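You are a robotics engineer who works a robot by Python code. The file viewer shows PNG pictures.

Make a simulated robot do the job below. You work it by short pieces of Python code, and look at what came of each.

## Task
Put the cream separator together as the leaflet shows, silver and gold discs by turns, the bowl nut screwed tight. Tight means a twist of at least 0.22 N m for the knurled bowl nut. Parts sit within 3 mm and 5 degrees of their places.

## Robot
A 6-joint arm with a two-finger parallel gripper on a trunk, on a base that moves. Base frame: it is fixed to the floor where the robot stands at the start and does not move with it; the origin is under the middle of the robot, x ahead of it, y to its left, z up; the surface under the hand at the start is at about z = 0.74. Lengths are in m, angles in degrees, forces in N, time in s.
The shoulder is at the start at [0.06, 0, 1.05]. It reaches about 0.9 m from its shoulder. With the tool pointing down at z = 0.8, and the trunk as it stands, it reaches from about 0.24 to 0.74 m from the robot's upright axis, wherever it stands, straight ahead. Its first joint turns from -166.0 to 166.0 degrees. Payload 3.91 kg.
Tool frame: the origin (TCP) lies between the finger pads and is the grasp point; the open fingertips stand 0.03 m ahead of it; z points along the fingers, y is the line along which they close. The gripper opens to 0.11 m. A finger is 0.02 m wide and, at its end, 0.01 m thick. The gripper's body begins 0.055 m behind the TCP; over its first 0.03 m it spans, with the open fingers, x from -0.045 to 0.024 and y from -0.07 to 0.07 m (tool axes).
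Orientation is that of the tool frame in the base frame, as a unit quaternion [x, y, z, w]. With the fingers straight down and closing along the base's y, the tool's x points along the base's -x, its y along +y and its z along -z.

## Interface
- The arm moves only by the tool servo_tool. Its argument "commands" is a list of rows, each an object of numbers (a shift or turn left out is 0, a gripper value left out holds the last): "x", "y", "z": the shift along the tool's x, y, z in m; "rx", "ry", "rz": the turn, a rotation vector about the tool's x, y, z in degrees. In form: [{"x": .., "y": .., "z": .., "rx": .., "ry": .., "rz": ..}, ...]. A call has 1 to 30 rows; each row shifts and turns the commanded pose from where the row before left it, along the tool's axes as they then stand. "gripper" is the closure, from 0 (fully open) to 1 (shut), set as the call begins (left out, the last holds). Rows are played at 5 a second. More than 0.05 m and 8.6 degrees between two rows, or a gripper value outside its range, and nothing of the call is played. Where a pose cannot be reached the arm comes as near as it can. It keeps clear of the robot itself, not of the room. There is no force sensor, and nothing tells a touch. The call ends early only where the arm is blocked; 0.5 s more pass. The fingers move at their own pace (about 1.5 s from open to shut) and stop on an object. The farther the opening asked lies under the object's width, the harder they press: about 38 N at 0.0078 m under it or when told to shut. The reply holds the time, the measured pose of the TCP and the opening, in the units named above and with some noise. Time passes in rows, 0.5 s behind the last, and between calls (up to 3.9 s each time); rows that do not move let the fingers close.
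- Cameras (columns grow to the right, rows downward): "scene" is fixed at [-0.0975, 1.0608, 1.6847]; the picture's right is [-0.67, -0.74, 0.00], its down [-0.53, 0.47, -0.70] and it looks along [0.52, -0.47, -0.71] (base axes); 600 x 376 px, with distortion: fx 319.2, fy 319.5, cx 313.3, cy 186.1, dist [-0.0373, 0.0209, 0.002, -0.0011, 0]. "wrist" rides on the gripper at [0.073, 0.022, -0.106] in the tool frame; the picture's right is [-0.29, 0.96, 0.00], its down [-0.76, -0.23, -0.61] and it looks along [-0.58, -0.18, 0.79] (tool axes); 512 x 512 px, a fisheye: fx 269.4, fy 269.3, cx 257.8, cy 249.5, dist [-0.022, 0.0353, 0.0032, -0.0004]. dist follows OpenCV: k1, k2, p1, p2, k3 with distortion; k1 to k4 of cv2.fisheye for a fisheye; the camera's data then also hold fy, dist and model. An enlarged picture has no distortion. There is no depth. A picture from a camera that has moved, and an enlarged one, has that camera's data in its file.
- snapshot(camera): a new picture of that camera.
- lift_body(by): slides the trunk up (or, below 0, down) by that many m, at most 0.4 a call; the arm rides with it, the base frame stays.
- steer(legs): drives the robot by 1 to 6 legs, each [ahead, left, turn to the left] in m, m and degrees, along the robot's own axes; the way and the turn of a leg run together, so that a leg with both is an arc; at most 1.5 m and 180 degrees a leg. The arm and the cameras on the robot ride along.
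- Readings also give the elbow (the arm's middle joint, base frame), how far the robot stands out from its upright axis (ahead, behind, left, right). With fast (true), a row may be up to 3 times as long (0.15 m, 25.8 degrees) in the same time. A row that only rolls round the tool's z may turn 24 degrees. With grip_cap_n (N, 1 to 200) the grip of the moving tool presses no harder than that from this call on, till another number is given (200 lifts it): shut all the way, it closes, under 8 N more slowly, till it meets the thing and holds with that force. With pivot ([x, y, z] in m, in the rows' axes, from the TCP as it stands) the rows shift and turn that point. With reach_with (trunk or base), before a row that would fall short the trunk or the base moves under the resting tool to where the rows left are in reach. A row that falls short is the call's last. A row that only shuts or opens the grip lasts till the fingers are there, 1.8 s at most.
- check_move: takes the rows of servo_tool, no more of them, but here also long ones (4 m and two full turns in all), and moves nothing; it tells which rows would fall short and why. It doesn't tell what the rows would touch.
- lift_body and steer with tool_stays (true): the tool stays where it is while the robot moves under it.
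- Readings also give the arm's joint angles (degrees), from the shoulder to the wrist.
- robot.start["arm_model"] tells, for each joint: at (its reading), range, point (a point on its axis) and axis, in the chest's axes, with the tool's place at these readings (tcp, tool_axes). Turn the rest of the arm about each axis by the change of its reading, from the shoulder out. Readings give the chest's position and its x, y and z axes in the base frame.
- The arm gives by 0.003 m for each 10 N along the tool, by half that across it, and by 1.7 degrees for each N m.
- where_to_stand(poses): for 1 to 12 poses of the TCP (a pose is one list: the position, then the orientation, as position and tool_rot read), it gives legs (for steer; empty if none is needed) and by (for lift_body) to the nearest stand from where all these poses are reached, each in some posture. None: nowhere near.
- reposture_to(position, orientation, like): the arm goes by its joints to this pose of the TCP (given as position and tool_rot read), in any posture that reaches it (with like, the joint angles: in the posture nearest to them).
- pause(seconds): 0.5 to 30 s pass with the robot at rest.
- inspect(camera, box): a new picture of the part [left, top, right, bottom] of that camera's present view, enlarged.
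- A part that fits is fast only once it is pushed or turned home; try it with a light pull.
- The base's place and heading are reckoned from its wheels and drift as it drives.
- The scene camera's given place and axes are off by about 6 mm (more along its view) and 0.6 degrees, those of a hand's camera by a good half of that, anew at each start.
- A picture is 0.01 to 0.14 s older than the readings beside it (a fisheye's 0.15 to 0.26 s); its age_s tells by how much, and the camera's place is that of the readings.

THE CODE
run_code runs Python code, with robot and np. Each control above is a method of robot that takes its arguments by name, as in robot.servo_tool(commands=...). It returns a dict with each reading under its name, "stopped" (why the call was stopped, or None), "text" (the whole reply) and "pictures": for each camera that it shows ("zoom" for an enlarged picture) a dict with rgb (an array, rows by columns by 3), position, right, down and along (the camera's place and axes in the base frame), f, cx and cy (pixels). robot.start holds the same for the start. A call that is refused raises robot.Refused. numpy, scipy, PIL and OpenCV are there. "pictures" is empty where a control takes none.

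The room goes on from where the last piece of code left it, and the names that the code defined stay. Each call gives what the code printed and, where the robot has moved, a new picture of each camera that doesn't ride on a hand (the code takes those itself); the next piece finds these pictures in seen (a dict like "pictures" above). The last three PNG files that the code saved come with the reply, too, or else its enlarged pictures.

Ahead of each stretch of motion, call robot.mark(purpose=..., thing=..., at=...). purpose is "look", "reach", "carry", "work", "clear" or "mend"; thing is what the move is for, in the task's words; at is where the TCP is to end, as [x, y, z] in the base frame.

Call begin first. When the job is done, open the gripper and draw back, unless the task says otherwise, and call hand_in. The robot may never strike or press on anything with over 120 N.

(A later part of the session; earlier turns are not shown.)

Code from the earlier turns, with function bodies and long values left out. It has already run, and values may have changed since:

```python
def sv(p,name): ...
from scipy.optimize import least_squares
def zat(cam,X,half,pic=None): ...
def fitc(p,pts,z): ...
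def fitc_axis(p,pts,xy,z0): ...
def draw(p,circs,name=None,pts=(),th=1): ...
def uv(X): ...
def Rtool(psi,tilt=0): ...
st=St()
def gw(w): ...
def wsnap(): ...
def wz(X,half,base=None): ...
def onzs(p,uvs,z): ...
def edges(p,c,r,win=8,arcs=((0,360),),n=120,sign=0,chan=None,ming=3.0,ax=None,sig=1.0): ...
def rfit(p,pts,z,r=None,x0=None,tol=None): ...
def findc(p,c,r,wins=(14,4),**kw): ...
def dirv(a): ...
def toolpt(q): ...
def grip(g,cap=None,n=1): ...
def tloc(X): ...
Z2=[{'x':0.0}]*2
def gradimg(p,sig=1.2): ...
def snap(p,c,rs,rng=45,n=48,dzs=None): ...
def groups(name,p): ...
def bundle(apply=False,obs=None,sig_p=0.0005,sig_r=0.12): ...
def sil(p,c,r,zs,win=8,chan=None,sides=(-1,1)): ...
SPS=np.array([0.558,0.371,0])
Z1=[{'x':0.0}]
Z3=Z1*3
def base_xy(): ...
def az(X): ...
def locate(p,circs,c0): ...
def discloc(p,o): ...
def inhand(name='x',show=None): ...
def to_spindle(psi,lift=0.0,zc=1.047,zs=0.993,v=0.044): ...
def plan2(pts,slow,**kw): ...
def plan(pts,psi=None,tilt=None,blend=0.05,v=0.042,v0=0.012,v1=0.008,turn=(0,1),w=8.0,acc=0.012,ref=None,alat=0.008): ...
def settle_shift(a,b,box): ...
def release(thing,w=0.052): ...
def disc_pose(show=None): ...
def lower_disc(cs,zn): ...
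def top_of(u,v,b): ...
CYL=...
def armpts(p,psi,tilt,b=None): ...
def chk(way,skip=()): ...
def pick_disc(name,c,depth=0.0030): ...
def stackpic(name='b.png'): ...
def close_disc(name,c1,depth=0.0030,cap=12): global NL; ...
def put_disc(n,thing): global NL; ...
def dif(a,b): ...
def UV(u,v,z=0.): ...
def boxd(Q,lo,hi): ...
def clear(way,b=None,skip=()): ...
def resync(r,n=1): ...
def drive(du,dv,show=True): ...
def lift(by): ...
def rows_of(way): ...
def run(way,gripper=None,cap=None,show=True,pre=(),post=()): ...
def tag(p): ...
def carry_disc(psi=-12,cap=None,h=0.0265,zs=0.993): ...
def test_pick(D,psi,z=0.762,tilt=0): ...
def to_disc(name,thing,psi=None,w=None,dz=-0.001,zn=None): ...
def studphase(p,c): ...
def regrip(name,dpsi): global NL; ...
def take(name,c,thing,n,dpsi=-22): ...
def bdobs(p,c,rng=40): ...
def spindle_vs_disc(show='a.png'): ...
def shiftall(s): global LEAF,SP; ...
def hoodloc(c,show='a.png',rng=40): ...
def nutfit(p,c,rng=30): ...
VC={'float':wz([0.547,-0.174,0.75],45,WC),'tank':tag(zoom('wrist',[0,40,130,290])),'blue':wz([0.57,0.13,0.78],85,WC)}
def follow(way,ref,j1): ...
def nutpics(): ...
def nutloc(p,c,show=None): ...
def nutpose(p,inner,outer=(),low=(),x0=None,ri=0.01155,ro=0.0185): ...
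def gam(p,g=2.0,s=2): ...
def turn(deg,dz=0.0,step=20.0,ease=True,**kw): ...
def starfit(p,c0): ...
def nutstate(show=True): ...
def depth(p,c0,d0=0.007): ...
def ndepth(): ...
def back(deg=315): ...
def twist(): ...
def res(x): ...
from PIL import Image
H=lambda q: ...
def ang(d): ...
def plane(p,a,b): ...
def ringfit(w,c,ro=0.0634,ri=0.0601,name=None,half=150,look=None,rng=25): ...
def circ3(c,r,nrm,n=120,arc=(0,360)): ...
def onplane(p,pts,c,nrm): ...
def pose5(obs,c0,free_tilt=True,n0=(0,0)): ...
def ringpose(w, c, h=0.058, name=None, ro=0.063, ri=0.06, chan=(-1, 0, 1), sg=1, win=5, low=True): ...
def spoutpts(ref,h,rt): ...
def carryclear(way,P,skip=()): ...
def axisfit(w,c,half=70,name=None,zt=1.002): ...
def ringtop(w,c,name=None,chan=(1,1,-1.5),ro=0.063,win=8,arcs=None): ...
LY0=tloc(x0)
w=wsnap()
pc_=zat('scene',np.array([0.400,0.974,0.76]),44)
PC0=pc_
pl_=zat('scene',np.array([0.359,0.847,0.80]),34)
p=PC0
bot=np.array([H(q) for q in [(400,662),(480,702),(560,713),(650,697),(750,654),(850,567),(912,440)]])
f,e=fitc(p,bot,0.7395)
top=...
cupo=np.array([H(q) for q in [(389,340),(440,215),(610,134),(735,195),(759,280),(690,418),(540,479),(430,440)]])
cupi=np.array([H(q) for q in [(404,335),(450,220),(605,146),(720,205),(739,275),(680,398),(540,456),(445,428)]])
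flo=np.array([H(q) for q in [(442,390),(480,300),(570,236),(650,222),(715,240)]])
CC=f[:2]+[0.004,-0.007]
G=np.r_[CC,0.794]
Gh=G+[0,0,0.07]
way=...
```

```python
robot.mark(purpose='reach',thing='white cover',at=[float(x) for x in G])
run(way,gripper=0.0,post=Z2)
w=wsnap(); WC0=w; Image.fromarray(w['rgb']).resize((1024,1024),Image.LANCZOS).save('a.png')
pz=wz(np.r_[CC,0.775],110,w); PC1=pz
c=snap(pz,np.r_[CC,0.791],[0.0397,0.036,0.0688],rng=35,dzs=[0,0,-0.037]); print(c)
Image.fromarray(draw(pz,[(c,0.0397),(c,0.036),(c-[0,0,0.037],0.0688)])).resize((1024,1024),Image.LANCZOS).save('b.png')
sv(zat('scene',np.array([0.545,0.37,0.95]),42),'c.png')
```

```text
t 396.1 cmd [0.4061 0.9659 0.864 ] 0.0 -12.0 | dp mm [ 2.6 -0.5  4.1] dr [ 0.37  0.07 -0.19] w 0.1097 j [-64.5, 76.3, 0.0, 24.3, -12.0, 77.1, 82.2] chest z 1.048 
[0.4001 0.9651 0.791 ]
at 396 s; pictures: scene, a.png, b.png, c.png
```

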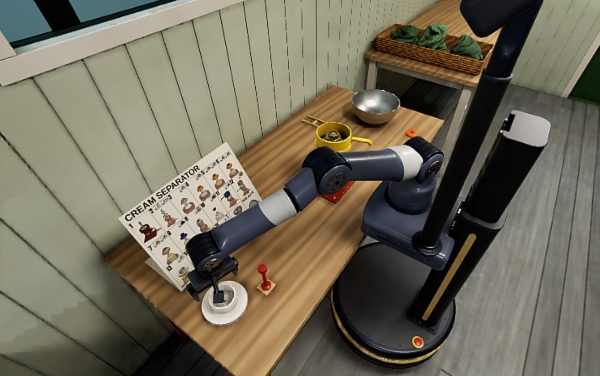

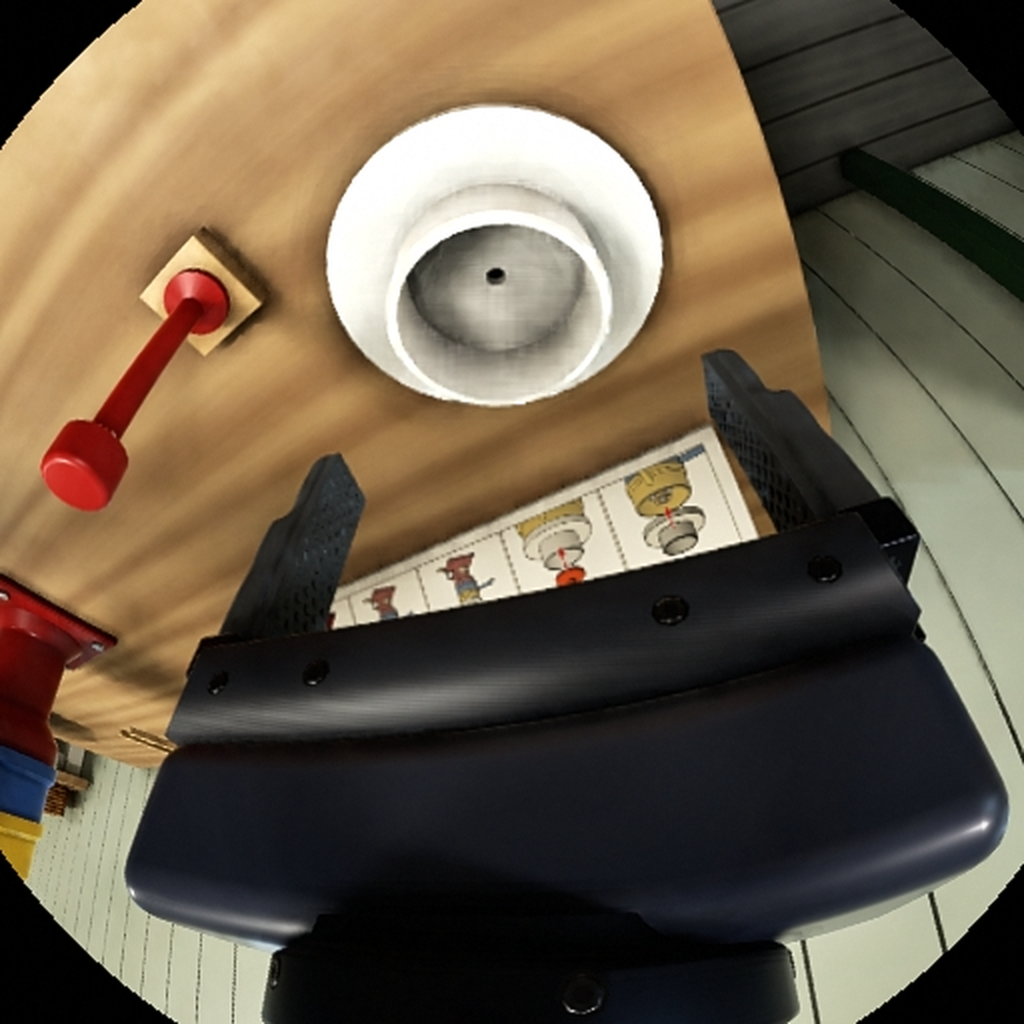

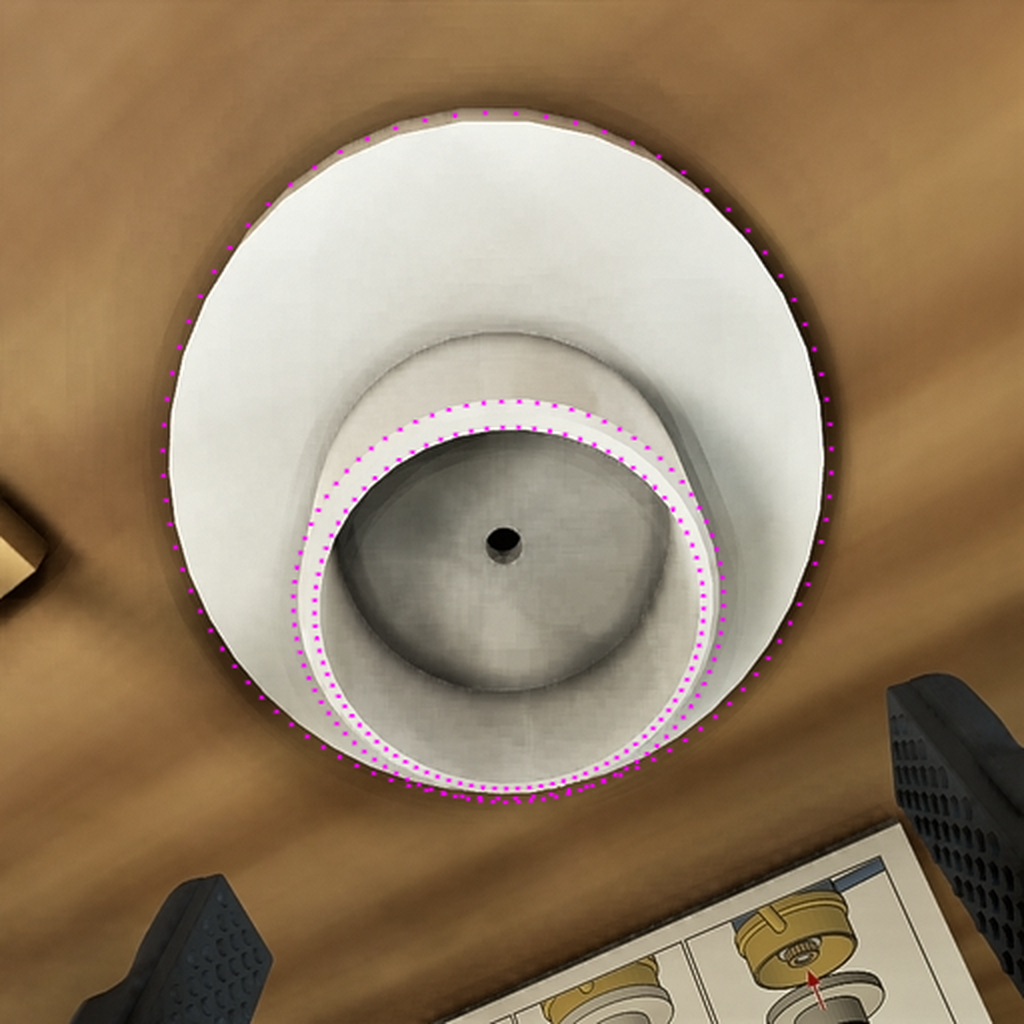

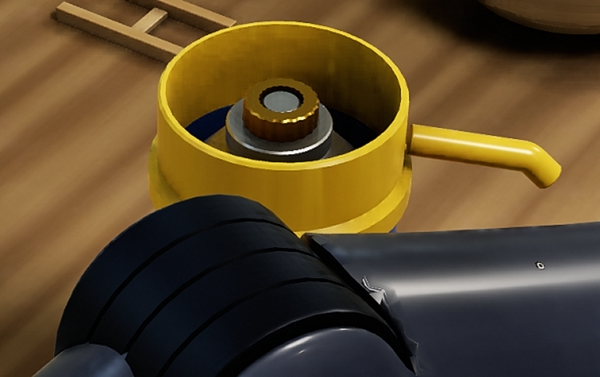

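```python
kd=edges(pz,c-[0,0,0.040],0.0686,win=6,arcs=((35,325),),chan=(0,0,1),sign=-1)
ki=edges(pz,c-[0,0,0.002],0.0358,win=4,sign=1)
_,_,kd=rfit(pz,kd,0.751,0.0686); _,_,ki=rfit(pz,ki,0.789,0.036)
print('disc',locate(pz,[(kd,0.0686,0)],c-[0,0,0.04]),'cup',locate(pz,[(ki,0.0358,0)],c))
hole=np.array([H(q) for q in [(486,546),(504,527),(522,546),(504,564)]]); print(fitc(pz,hole,0.751))
PLW=wz(np.array([0.358,0.842,0.81]),90,w); Image.fromarray(PLW['rgb']).resize((1024,1024),Image.LANCZOS).save('a.png')
```

```text
disc [0.4012 0.9646 0.7502] cup [0.4015 0.9648 0.7876]
(array([0.4018, 0.9646, 0.004 ]), np.float64(7.668661134827524e-05))
at 396 s; pictures: a.png
```

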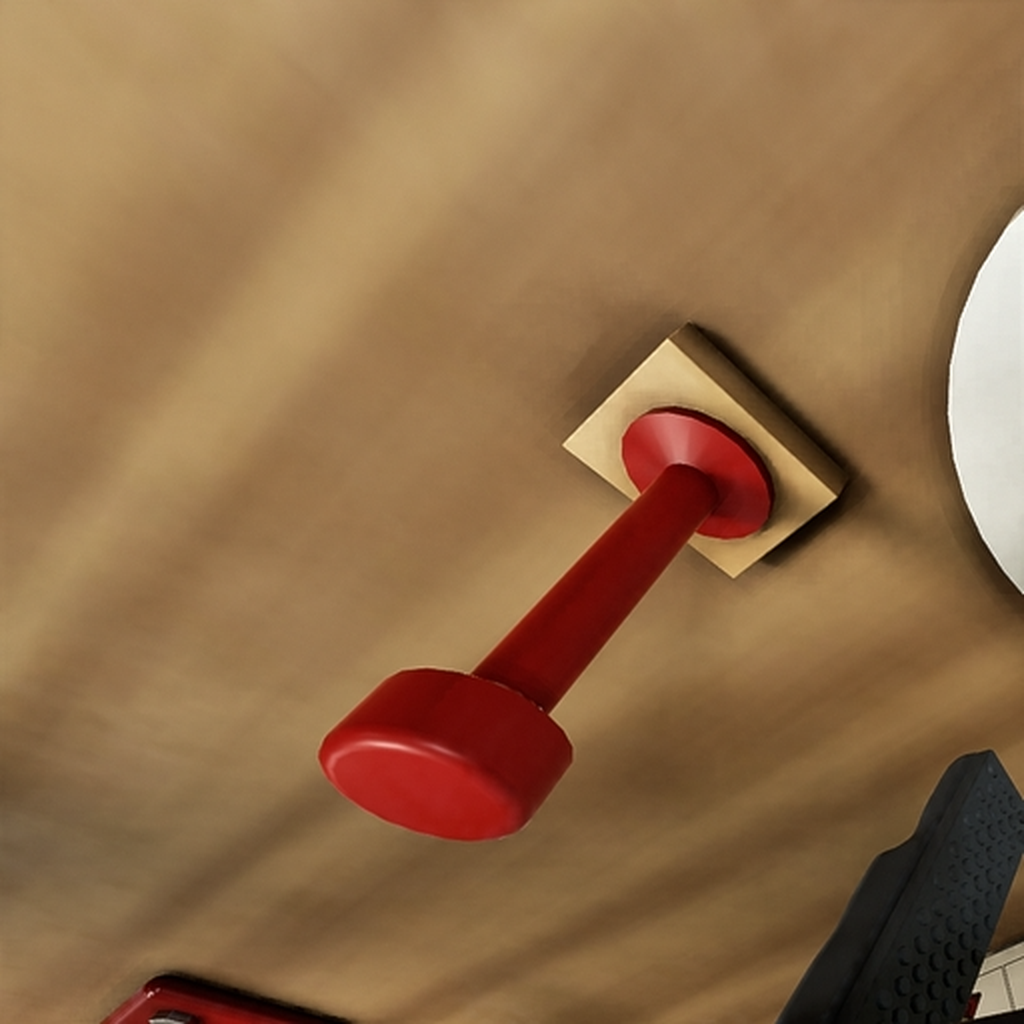

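```python
CC=np.array([0.4014,0.9647]); G=np.array([CC[0]-0.0033,CC[1],0.789])
way=plan([np.r_[G[:2],0.83],G],blend=0.02,v=0.025)
chk(way,skip=('cup','cover'))
robot.mark(purpose='reach',thing='white cover',at=[float(x) for x in G])
run(way,post=Z2)
def coverfit(c,name=None,rng=20,half=165):
    w=wsnap(); a=st.psi+180
    pz=wz(c-[0,0,0.025]+0.012*dirv(a),half,w)
    c=snap(pz,c,[0.0358,0.0686],rng=rng,dzs=[0,-0.0374])
    kd=edges(pz,c-[0,0,0.0374],0.0686,win=7,arcs=((a-75,a+50),),chan=(0,0,1),sign=-1)
    ki=edges(pz,c,0.0358,win=5,sign=1,arcs=((a-140,a+140),))
    _,_,kd=rfit(pz,kd,c[2]-0.0374,0.0686); _,_,ki=rfit(pz,ki,c[2],0.036)
    x,t,e=pose5([(pz,kd,0.0686,-0.0374),(pz,ki,0.0358,0)],c); n=np.r_[np.radians(t),1]
    xl=locate(pz,[(kd,0.0686,-0.0374),(ki,0.0358,0)],c)
    print('cup top',x,'tilt',t.round(2),'err',round(e,3),'| level fit',xl,'rel',Rtool(st.psi,0).T@(xl-st.p),len(kd),len(ki))
    if name: Image.fromarray(draw(pz,[circ3(x,0.0358,n),circ3(x-0.0374*n,0.0686,n)])).resize((1024,1024),Image.LANCZOS).save(name)
    return x,n,xl,w
x,n,xl,w=coverfit(np.r_[CC,0.7876],'a.png')
```

```text
5 rows; every row is in reach {'plug': (0.035, 'body'), 'table': (0.029, 'tip')}
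t 397.6 cmd [0.3981 0.9647 0.789 ] 0.0 -12.0 | dp mm [1.3 0.1 3.2] dr [ 0.25  0.07 -0.2 ] w 0.1097 j [-65.3, 82.7, 0.0, 24.5, -12.5, 70.9, 84.4] chest z 1.048 
cup top [0.4018 0.9649 0.7867] tilt [0.33 0.31] err 0.067 | level fit [0.4017 0.9648 0.7868] rel [-0.0036  0.0001  0.0022] 41 76
at 398 s; pictures: scene, a.png
```

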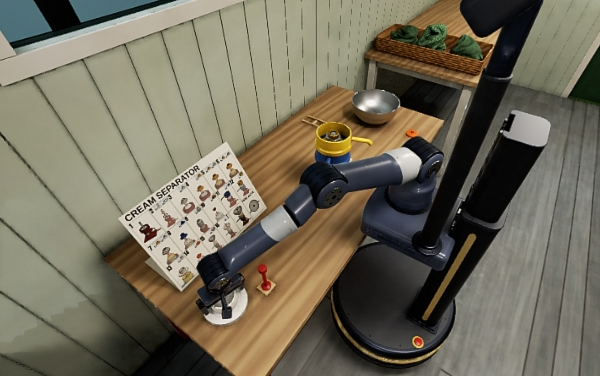

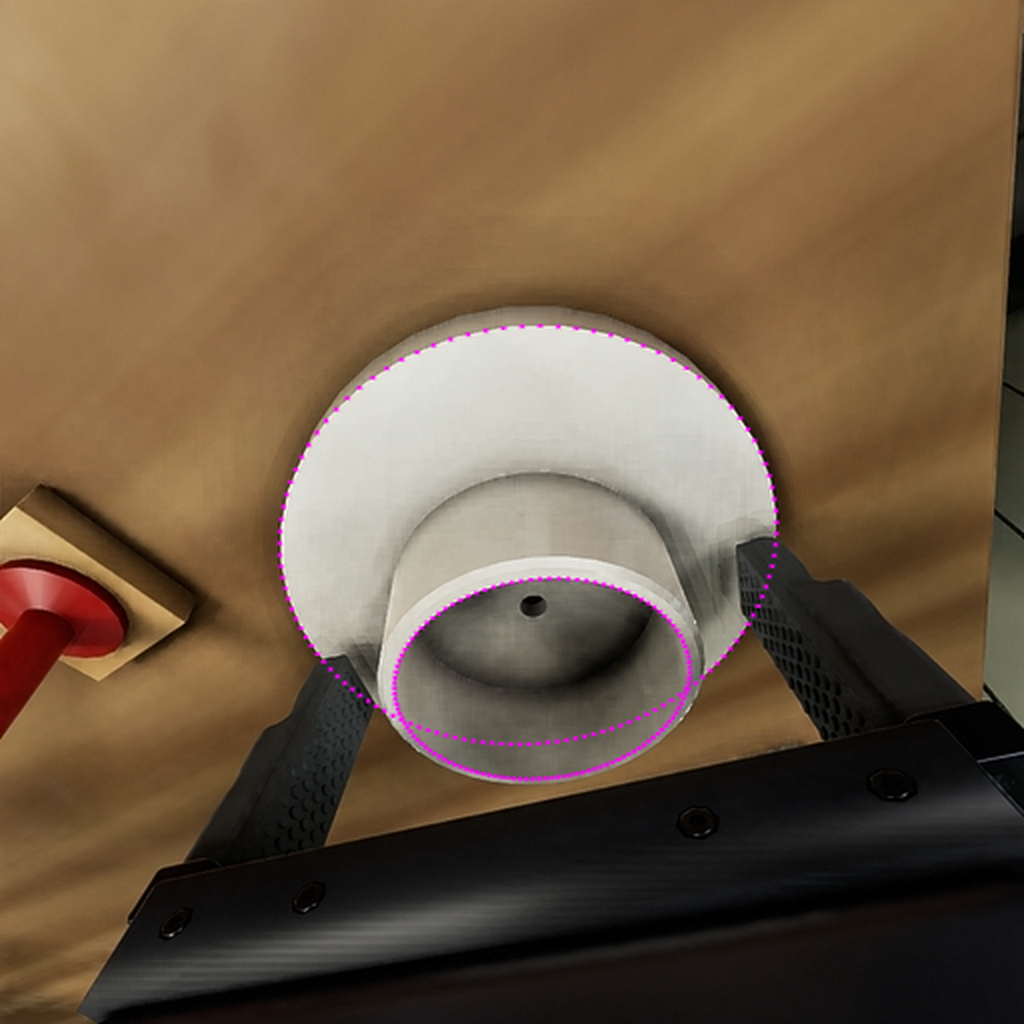

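```python
grip(1.0,cap=30,n=2)
x,n,xl,w=coverfit(xl,'a.png'); LC0=tloc(xl)
```

```text
t 399.2 cmd [0.3981 0.9647 0.789 ] 0.0 -12.0 | dp mm [0.8 0.3 5.7] dr [ 0.01 -0.05 -0.11] w 0.0795 j [-65.3, 82.9, 0.0, 24.0, -12.4, 71.3, 84.2] chest z 1.048 
cup top [0.4017 0.9647 0.787 ] tilt [0.31 0.11] err 0.06 | level fit [0.4016 0.9647 0.787 ] rel [-0.0035 -0.      0.002 ] 41 66
at 399 s; pictures: scene, a.png
```

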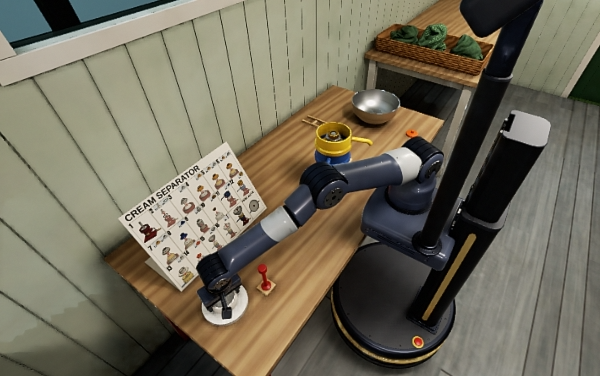

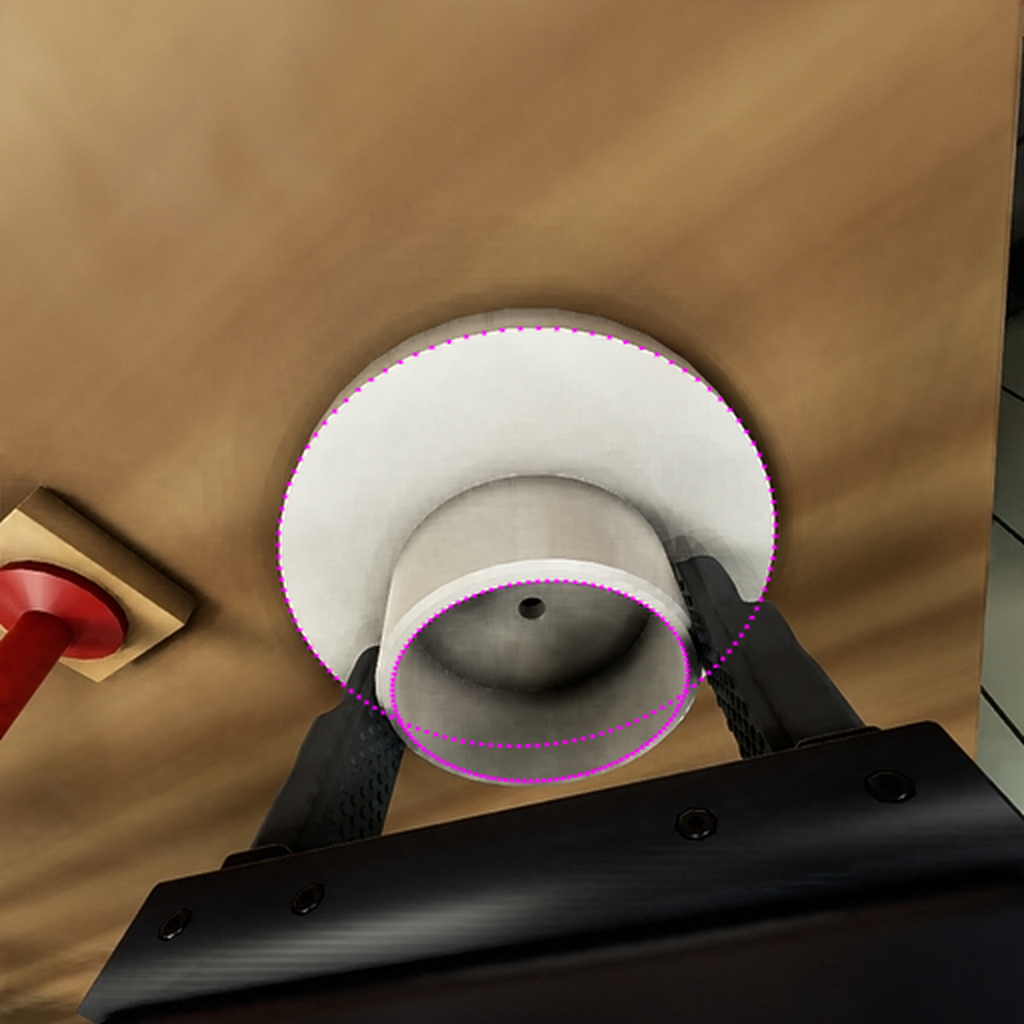

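```python
CYL.pop('cover',None); CYL.pop('cup',None)
REFC=tloc(xl-[0,0,0.052]); c0=toolpt(REFC)[0]; AX2=np.array([0.5617,0.3640])
way=plan([np.r_[c0[:2],0.93],np.array([0.48,0.66,1.06]),np.r_[AX2+[-0.005,0.02],1.075],np.r_[AX2,1.03]],psi=-29.0,ref=REFC,blend=0.07,v=0.042,v0=0.006,turn=(0.15,0.85))
for q in way: print(q[0],round(q[1]),q[0]+Rtool(q[1],q[2])@REFC)
chk(way,skip=('spindle','stack','bluetop','yeltop'))
Rl=Rtool(0,-12).T@Rtool(0,0); PC_=REFC+np.array([[0.07*np.cos(a),0.07*np.sin(a),0] for a in np.radians(np.arange(0,360,15))])@Rl.T
print(carryclear(way,PC_))
```

```text
[0.3981 0.9647 0.798 ] 0 [0.4016 0.9647 0.744 ]
[0.3981 0.9647 0.8151] 0 [0.4016 0.9647 0.7611]
[0.3981 0.9647 0.8404] 0 [0.4016 0.9647 0.7864]
[0.3981 0.9647 0.8738] 0 [0.4016 0.9647 0.8198]
[0.3981 0.9647 0.9115] 0 [0.4016 0.9647 0.8575]
[0.3989 0.9617 0.9429] -1 [0.4024 0.9616 0.8889]
[0.4013 0.9522 0.9681] -2 [0.4049 0.952  0.9141]
[0.4054 0.9365 0.9886] -3 [0.4089 0.9363 0.9346]
[0.4113 0.9138 1.0052] -4 [0.4148 0.9135 0.9512]
[0.4193 0.8826 1.0192] -6 [0.4228 0.8822 0.9652]
[0.4288 0.8459 1.0349] -8 [0.4323 0.8454 0.9809]
[0.4384 0.809  1.0507] -11 [0.4418 0.8083 0.9967]
[0.4479 0.7721 1.0665] -13 [0.4514 0.7713 1.0125]
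[0.4575 0.7353 1.0823] -15 [0.4609 0.7343 1.0283]
[0.4672 0.6981 1.0972] -18 [0.4706 0.6969 1.0432]
[0.4775 0.6597 1.1083] -20 [0.4808 0.6584 1.0543]
[0.4882 0.6205 1.1153] -22 [0.4914 0.6191 1.0613]
[0.4992 0.5809 1.1184] -25 [0.5024 0.5794 1.0644]
[0.5103 0.5412 1.1205] -26 [0.5135 0.5396 1.0665]
[0.5214 0.5015 1.1227] -28 [0.5245 0.4998 1.0687]
[0.5324 0.4621 1.1248] -29 [0.5355 0.4604 1.0708]
[0.5419 0.428  1.1249] -29 [0.5449 0.4263 1.0709]
[0.5492 0.4013 1.1185] -29 [0.5523 0.3996 1.0645]
[0.5544 0.3821 1.1067] -29 [0.5575 0.3803 1.0527]
[0.5574 0.3708 1.0934] -29 [0.5604 0.369  1.0394]
[0.5586 0.3658 1.084 ] -29 [0.5617 0.364  1.03  ]
26 rows; every row is in reach {'plug': (0.035, 'body'), 'table': (0.038, 'tip')}
{'spindle': (0.06, 25), 'stack': (0.045, 25), 'plug': (0.047, 0), 'bluetop': (0.07, 25), 'yeltop': (0.024, 25), 'leaf': (0.077, 0), 'axis': (0.314, 23)}
at 399 s; pictures: scene
```

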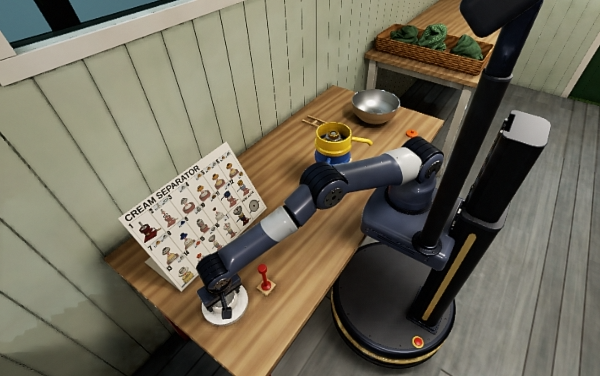

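```python
robot.mark(purpose='carry',thing='white cover',at=[0.5586,0.3658,1.05])
run(way,post=Z3)
x,n,xl,w=coverfit(toolpt(LC0)[0],'a.png')
pz=wz(np.r_[AX2,1.0]+0.05*dirv(134),110,w); PC2=pz
Image.fromarray(draw(pz,[(np.r_[AX2,1.004],0.0636),(np.r_[AX2,0.962],0.069),(np.r_[AX2,0.9475],0.069),(np.r_[AX2,0.904],0.069)])).resize((1024,1024),Image.LANCZOS).save('b.png')
pS=zat('scene',np.array([0.555,0.375,1.01]),30); sv(pS,'c.png')
```

```text
t 405.7 cmd [0.5586 0.3658 1.084 ] -29.0 -12.0 | dp mm [ 1.1 -0.8  2.6] dr [0.36 0.06 0.29] w 0.0795 j [-1.1, 1.2, 0.0, 105.5, -8.8, 65.1, 48.0] chest z 1.0474 
cup top [0.5613 0.3645 1.0825] tilt [ 0.97 -0.32] err 0.195 | level fit [0.5617 0.3641 1.082 ] rel [-0.0035 -0.      0.002 ] 32 77
at 406 s; pictures: scene, a.png, b.png, c.png
```

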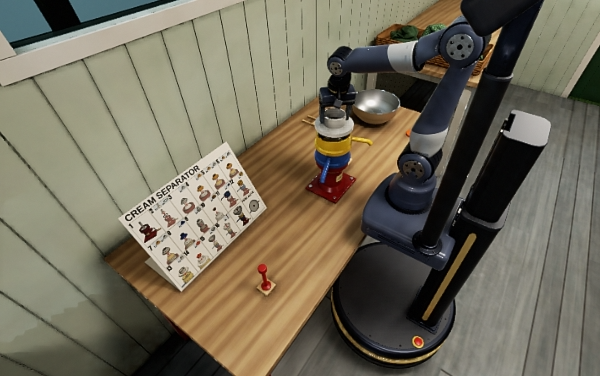

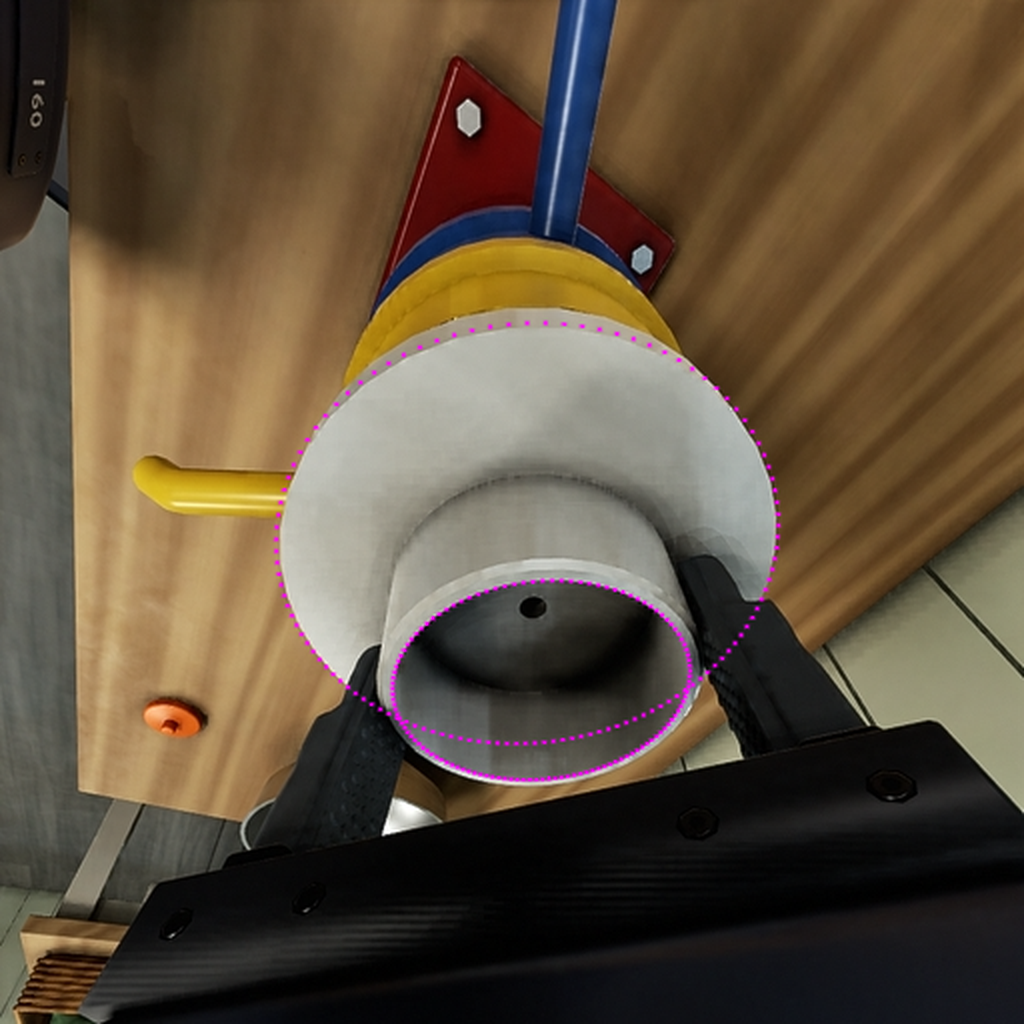

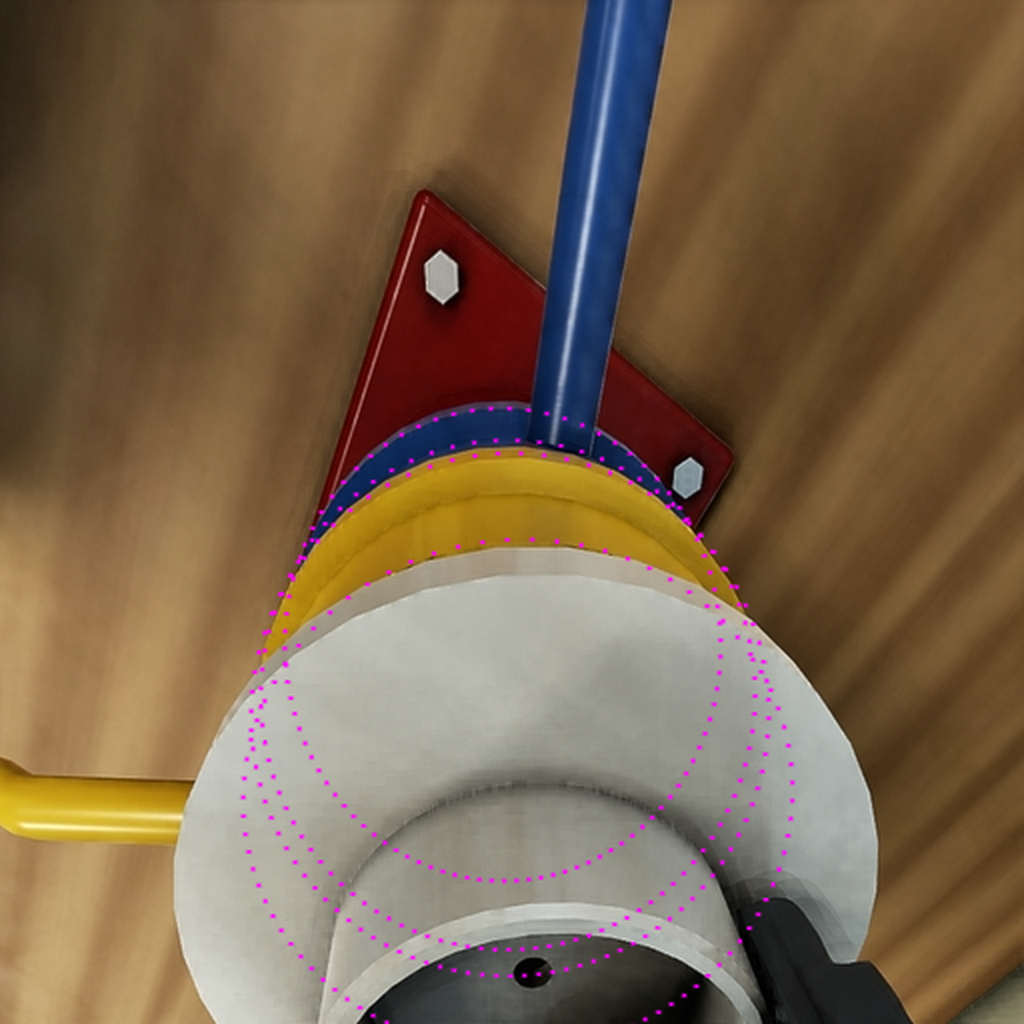

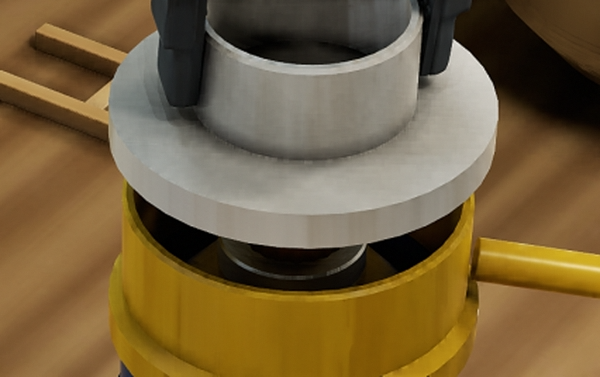

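```python
pz=PC2
def fixr(p,k,z,r,c0):
    P=onzs(p,k,z)[:,:2]; f=least_squares(lambda x:(np.linalg.norm(P-x,axis=1)-r)*1e3,np.array(c0[:2],float),x_scale=1e-3,loss='soft_l1',f_scale=0.15); return f.x
ky=edges(pz,np.r_[AX2,0.9475],0.0686,win=6,arcs=((100,112),(136,185)),n=200,chan=(1,0.5,-1),sign=-1); print('yellow flange',fixr(pz,ky,0.9475,0.0686,AX2),len(ky))
kb=edges(pz,np.r_[AX2,0.8895],0.0686,win=6,arcs=((90,112),(136,185)),n=200,chan=(-1,0,1),sign=-1); print('blue flange',fixr(pz,kb,0.8895,0.0686,AX2),len(kb))
kc=edges(pz,np.r_[AX2,1.030],0.0686,win=6,arcs=((100,175),),n=200,chan=(0,0,1),sign=-1); print('cover',fixr(pz,kc,1.030,0.0686,AX2),len(kc))
s1,e=sil(pS,SPS,0.069,[1.036,1.039,1.042],win=10); print((s1*[1,1e3,1e3]).round(3))
s2,e=sil(pS,SPS,0.0636,[0.98,0.985,0.99,0.995,1.0],win=8); print((s2*[1,1e3,1e3]).round(3),e)
print([-1.18-9.6*(z-0.93) for z in (0.99,1.039)])
```

```text
yellow flange [0.5624 0.3636] 33
blue flange [0.5621 0.3643] 39
cover [0.5617 0.3639] 41
[[ 1.036 -0.903 68.776]
 [ 1.039 -1.133 68.967]
 [ 1.042 -0.94  68.848]]
[[ 0.98   1.003 65.778]
 [ 0.985  0.994 62.045]
 [ 0.99   1.792 61.256]
 [ 0.995  0.235 62.884]
 [ 1.    -0.242 63.131]] [-0.7249 -0.6889  0.    ]
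[-1.7559999999999993, -2.2263999999999986]
at 406 s; pictures: none, as the robot has not moved
```

```python
s3,e=sil(pS,SPS,0.0638,[0.975,0.98,0.985,0.99,0.995],win=6,sides=(-1,),chan=(1,1,-2)); print('left',((s3[:,1]+0.0638)*1e3).round(2))
s4,e=sil(pS,SPS,0.0638,[0.993,0.996,0.999,1.002],win=6,sides=(1,),chan=(1,1,-2)); print('right',((s4[:,1]-0.0638)*1e3).round(2))
s5,e=sil(pS,SPS,0.0688,[0.953,0.956,0.959,0.962],win=6,chan=(1,1,-2)); print((s5*[1,1e3,1e3]).round(2))
Image.fromarray(pS['rgb']).resize((1500,942),Image.LANCZOS).save('a.png')
```

```text
left [-1.01 -0.93 -0.93 -0.99 -0.85]
right [-0.76 -0.89 -0.93 -0.83]
[[ 0.95 -0.93 68.66]
 [ 0.96 -0.97 68.67]
 [ 0.96 -0.62 68.84]
 [ 0.96 -0.71 68.53]]
at 406 s; pictures: a.png
```

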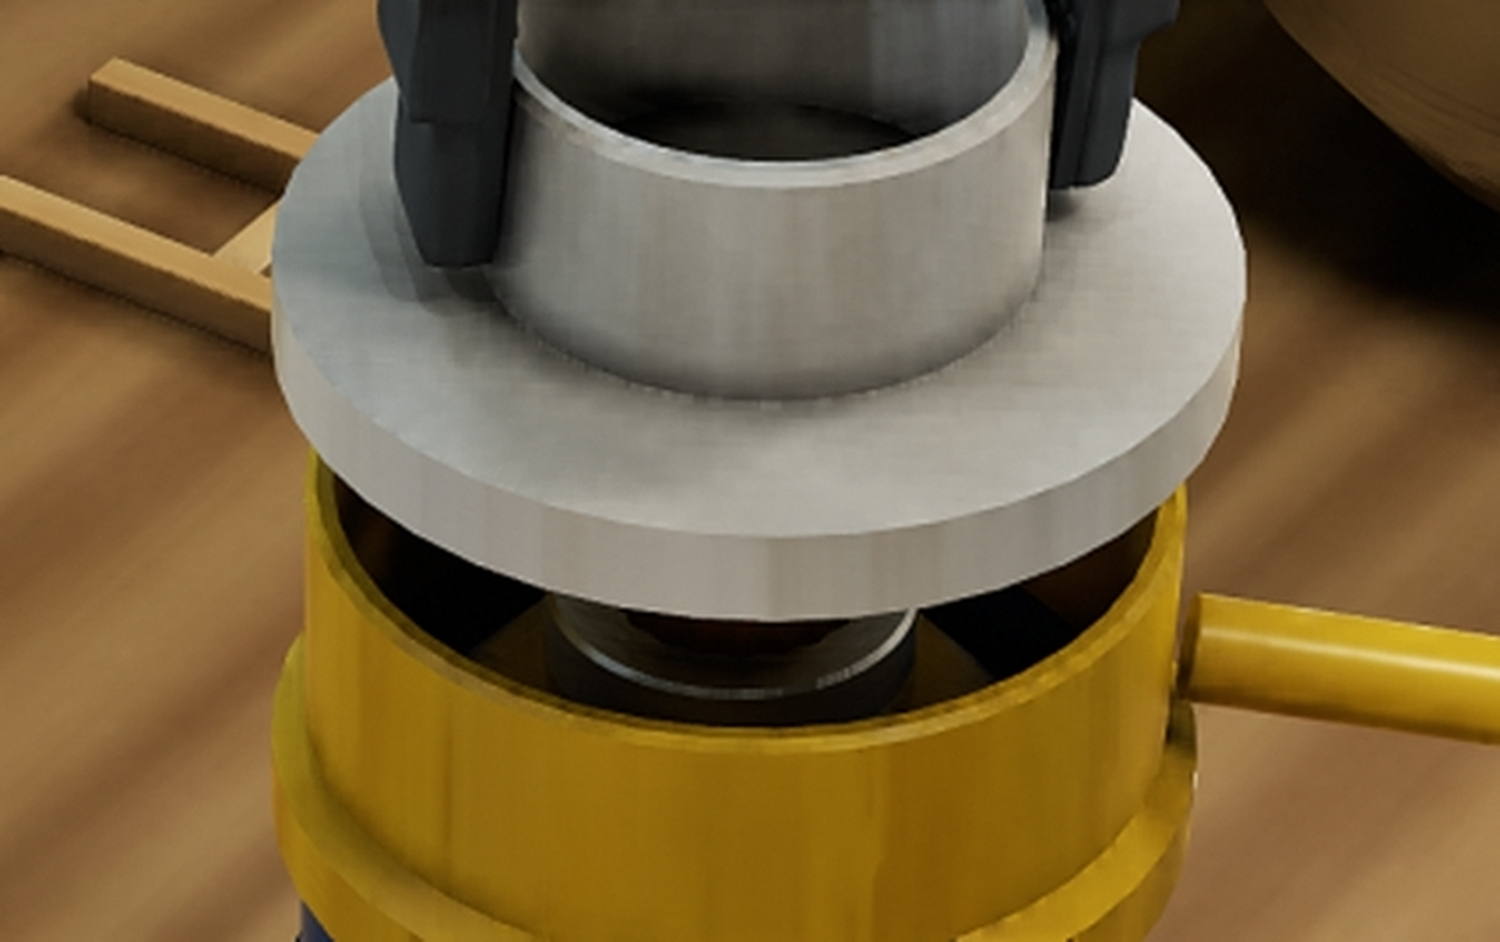

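```python
d=np.array([0.0007,-0.0002,0])
way=plan([st.p+d+[0,0,-0.012],st.p+d+[0,0,-0.0345]],v=0.009,v0=0.008,v1=0.003,blend=0.003,acc=0.003)
print([round(q[0][2],4) for q in way])
run(way,post=Z1)
x,n,xl,w=coverfit(toolpt(LC0)[0],'a.png')
pS=zat('scene',np.array([0.555,0.375,1.01]),30); sv(pS,'c.png')
```

```text
[np.float64(1.0753), np.float64(1.0664), np.float64(1.059), np.float64(1.0534), np.float64(1.0495)]
t 407.0 cmd [0.5593 0.3656 1.0495] -29.0 -12.0 | dp mm [ 0.4 -1.3  3.1] dr [0.26 0.08 0.14] w 0.0795 j [-1.2, 3.7, 0.0, 109.5, -9.5, 58.6, 49.3] chest z 1.0474 
cup top [0.5622 0.3641 1.0478] tilt [ 0.66 -0.17] err 0.154 | level fit [0.5624 0.3638 1.0475] rel [-0.0035 -0.      0.002 ] 30 79
at 407 s; pictures: scene, a.png, c.png
```

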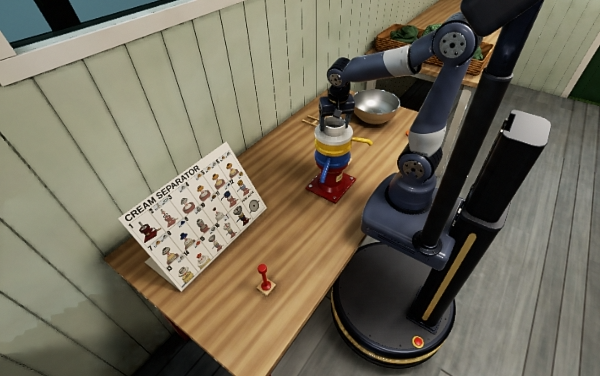

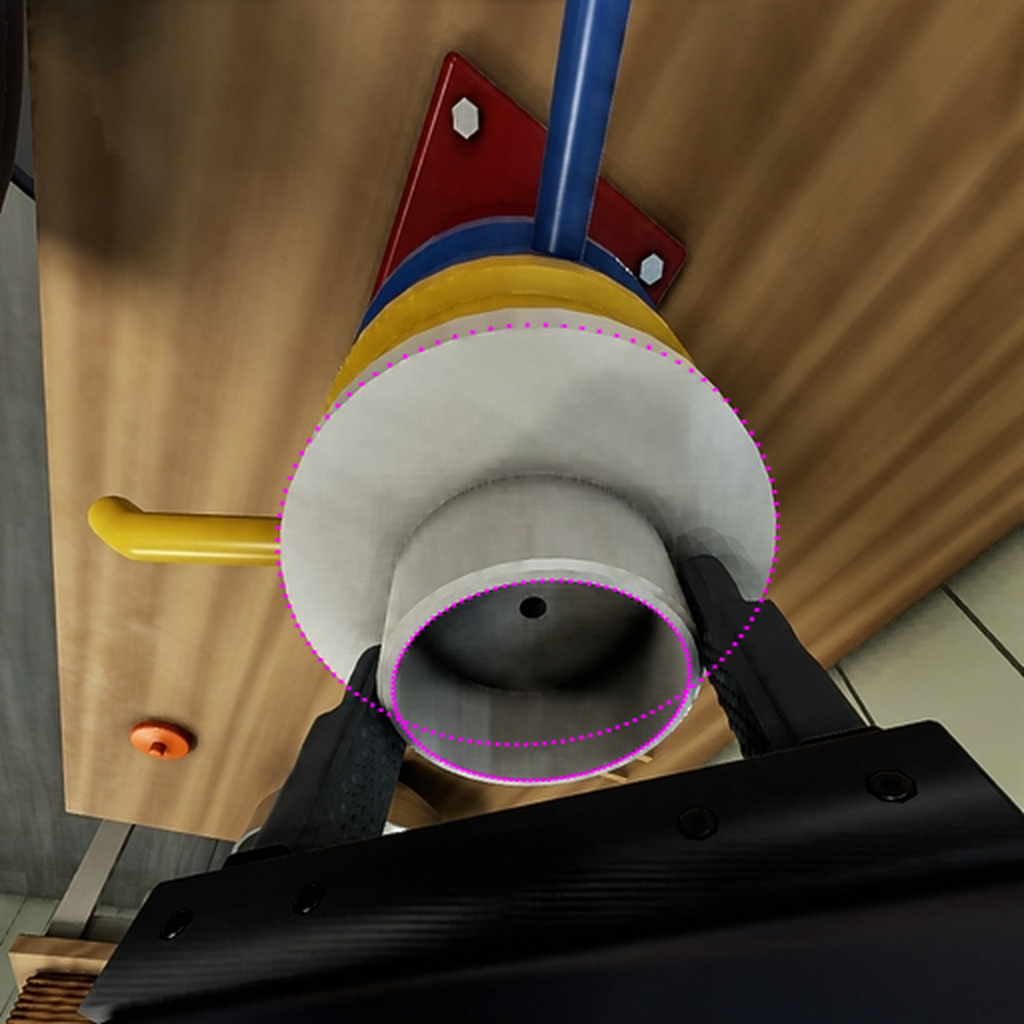

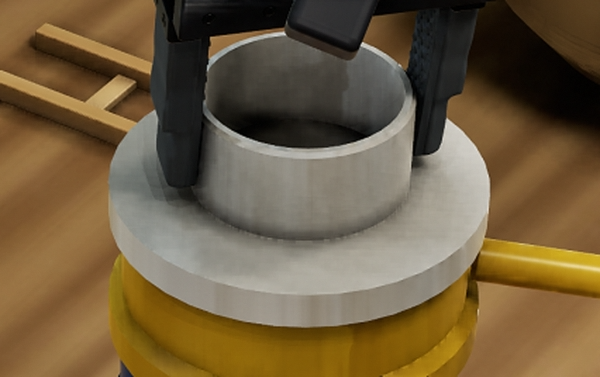

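```python
robot.mark(purpose='clear',thing='white cover',at=[float(st.p[0]),float(st.p[1]),1.12])
grip(gw(0.10),n=2)
x,n,xl,w=coverfit(toolpt(LC0)[0]); XCOV=xl
pS=zat('scene',np.array([0.555,0.375,1.01]),30); sv(pS,'c.png')
pf=wz(np.array([0.547,-0.181,0.75]),22,w); PF1=pf; Image.fromarray(draw(pf,[(np.array([0.547,-0.181,0.745]),0.0295),(np.array([0.547,-0.181,0.764]),0.007)])).resize((1024,1024),Image.LANCZOS).save('a.png')
sv(VC['float'],'b.png')
```

```text
t 408.0 cmd [0.5593 0.3656 1.0495] -29.0 -12.0 | dp mm [ 0.8 -0.1  2.4] dr [0.26 0.08 0.14] w 0.0996 j [-1.1, 3.9, 0.0, 109.4, -9.6, 58.6, 49.3] chest z 1.0474 
cup top [0.5614 0.3643 1.0477] tilt [0.48 0.02] err 0.13 | level fit [0.5615 0.3642 1.0476] rel [-0.0025 -0.0002  0.0019] 31 93
at 408 s; pictures: scene, c.png, a.png, b.png
```

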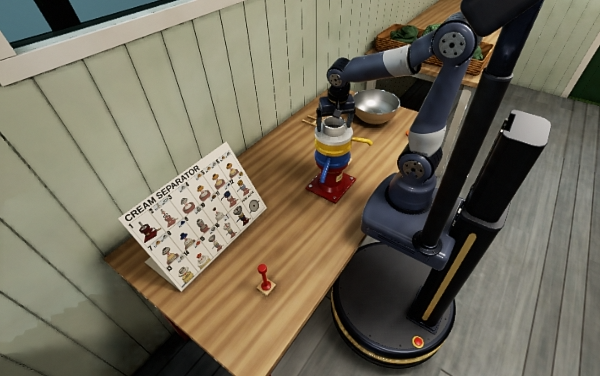

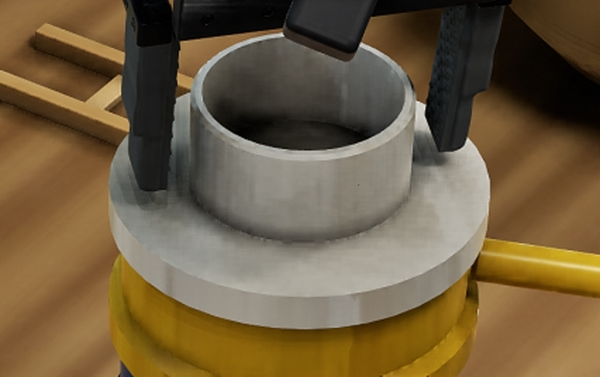

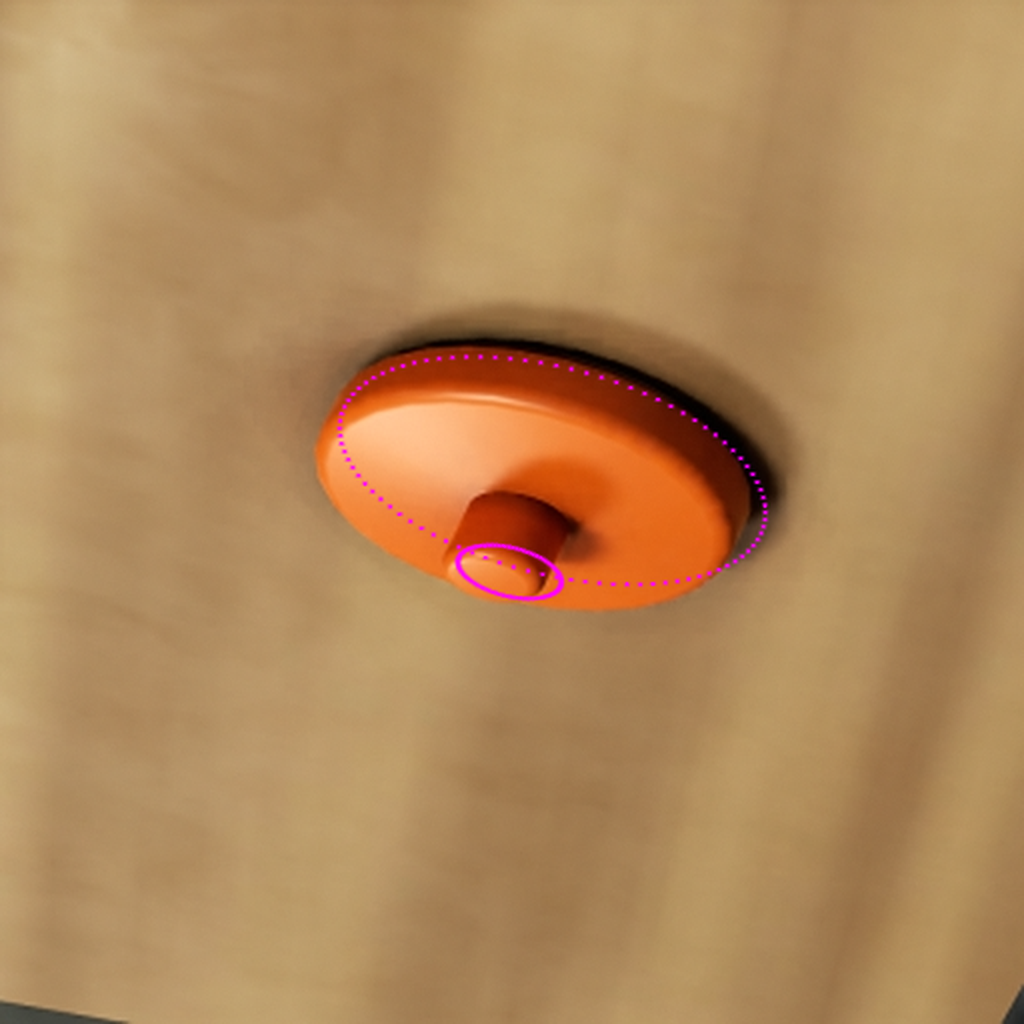

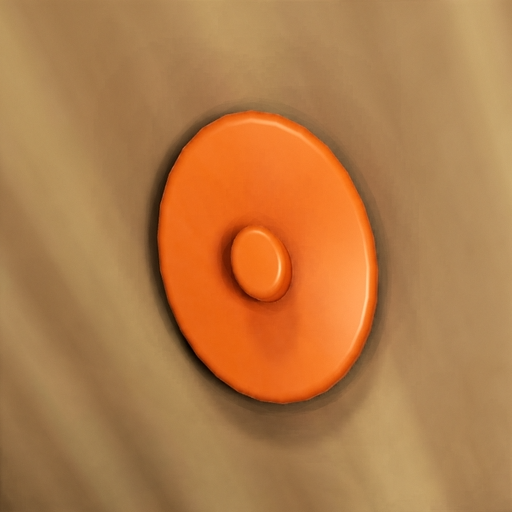

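```python
CYL['covertop']=[0.5615,0.3642,0.07,1.011]; CYL['cuptop']=[0.5615,0.3642,0.04,1.049]
CF=np.array([0.5445,-0.181]); G=np.r_[CF,0.783]; Gh=np.r_[CF,0.845]
way=plan([np.r_[st.p[:2],1.13],np.array([0.555,0.18,1.10]),np.r_[G[:2],0.93],Gh],psi=-10,tilt=0,blend=0.06,turn=(0.12,0.9),v=0.045)
for q in way: print(q[0],round(q[1]))
print(robot.check_move(commands=rows_of(way+[(G+[0,0,0.03],-10,0),(G,-10,0)])[:30])['text']); print(len(way),clear(way[3:]),clear([(G,-10,0)]))
```

```text
[0.5593 0.3656 1.0649] -29
[0.5593 0.364  1.0875] -29
[0.5591 0.3569 1.1057] -29
[0.5589 0.345  1.1166] -29
[0.5584 0.3273 1.1215] -29
[0.5579 0.302  1.1197] -28
[0.5571 0.2689 1.1144] -27
[0.5561 0.228  1.1076] -26
[0.5551 0.1851 1.0972] -25
[0.5539 0.1436 1.0824] -23
[0.5528 0.1035 1.064 ] -21
[0.5516 0.0636 1.0452] -19
[0.5505 0.0237 1.0264] -17
[ 0.5493 -0.0162  1.0076] -16
[ 0.5481 -0.0561  0.9888] -14
[ 0.547  -0.0944  0.9708] -13
[ 0.5461 -0.1266  0.9556] -12
[ 0.5454 -0.1511  0.9401] -11
[ 0.5449 -0.1677  0.921 ] -10
[ 0.5446 -0.1776  0.8977] -10
[ 0.5445 -0.181   0.8735] -10
[ 0.5445 -0.181   0.8558] -10
[ 0.5445 -0.181   0.845 ] -10
every row is in reach
23 {} {'tank': (0.043, 'body'), 'table': (0.023, 'tip')}
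at 408 s; pictures: scene
```

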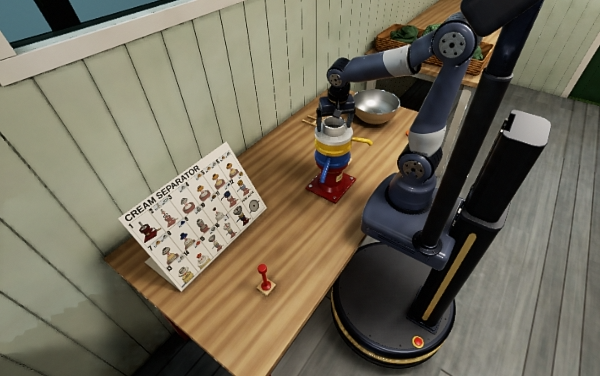

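```python
robot.mark(purpose='reach',thing='orange float',at=[float(x) for x in G])
run(way,post=Z3)
w=wsnap(); WF0=w; Image.fromarray(w['rgb']).resize((1024,1024),Image.LANCZOS).save('a.png')
pz=wz(np.r_[CF,0.752],50,w); PF2=pz
c=snap(pz,np.r_[CF,0.749],[0.0295],rng=50); c,r,k=findc(pz,c,0.0295,wins=(8,4)); print(c,r,len(k))
Image.fromarray(draw(pz,[(c,r),(np.r_[c[:2],0.764],0.007)])).resize((1024,1024),Image.LANCZOS).save('b.png')
pS=zat('scene',np.array([0.545,0.375,0.96]),60); Image.fromarray(pS['rgb']).resize((1200,754),Image.LANCZOS).save('c.png')
```

```text
t 413.9 cmd [ 0.5445 -0.181   0.845 ] -10.0 0.0 | dp mm [ 0.6 -0.9 -0.2] dr [ 0.34 -0.03 -0.21] w 0.0996 j [73.1, 60.3, 0.0, 61.6, 0.3, 58.2, -48.0] chest z 1.0483 
[ 0.5475 -0.1795  0.749 ] 0.02878751365620926 99
at 414 s; pictures: scene, a.png, b.png, c.png
```

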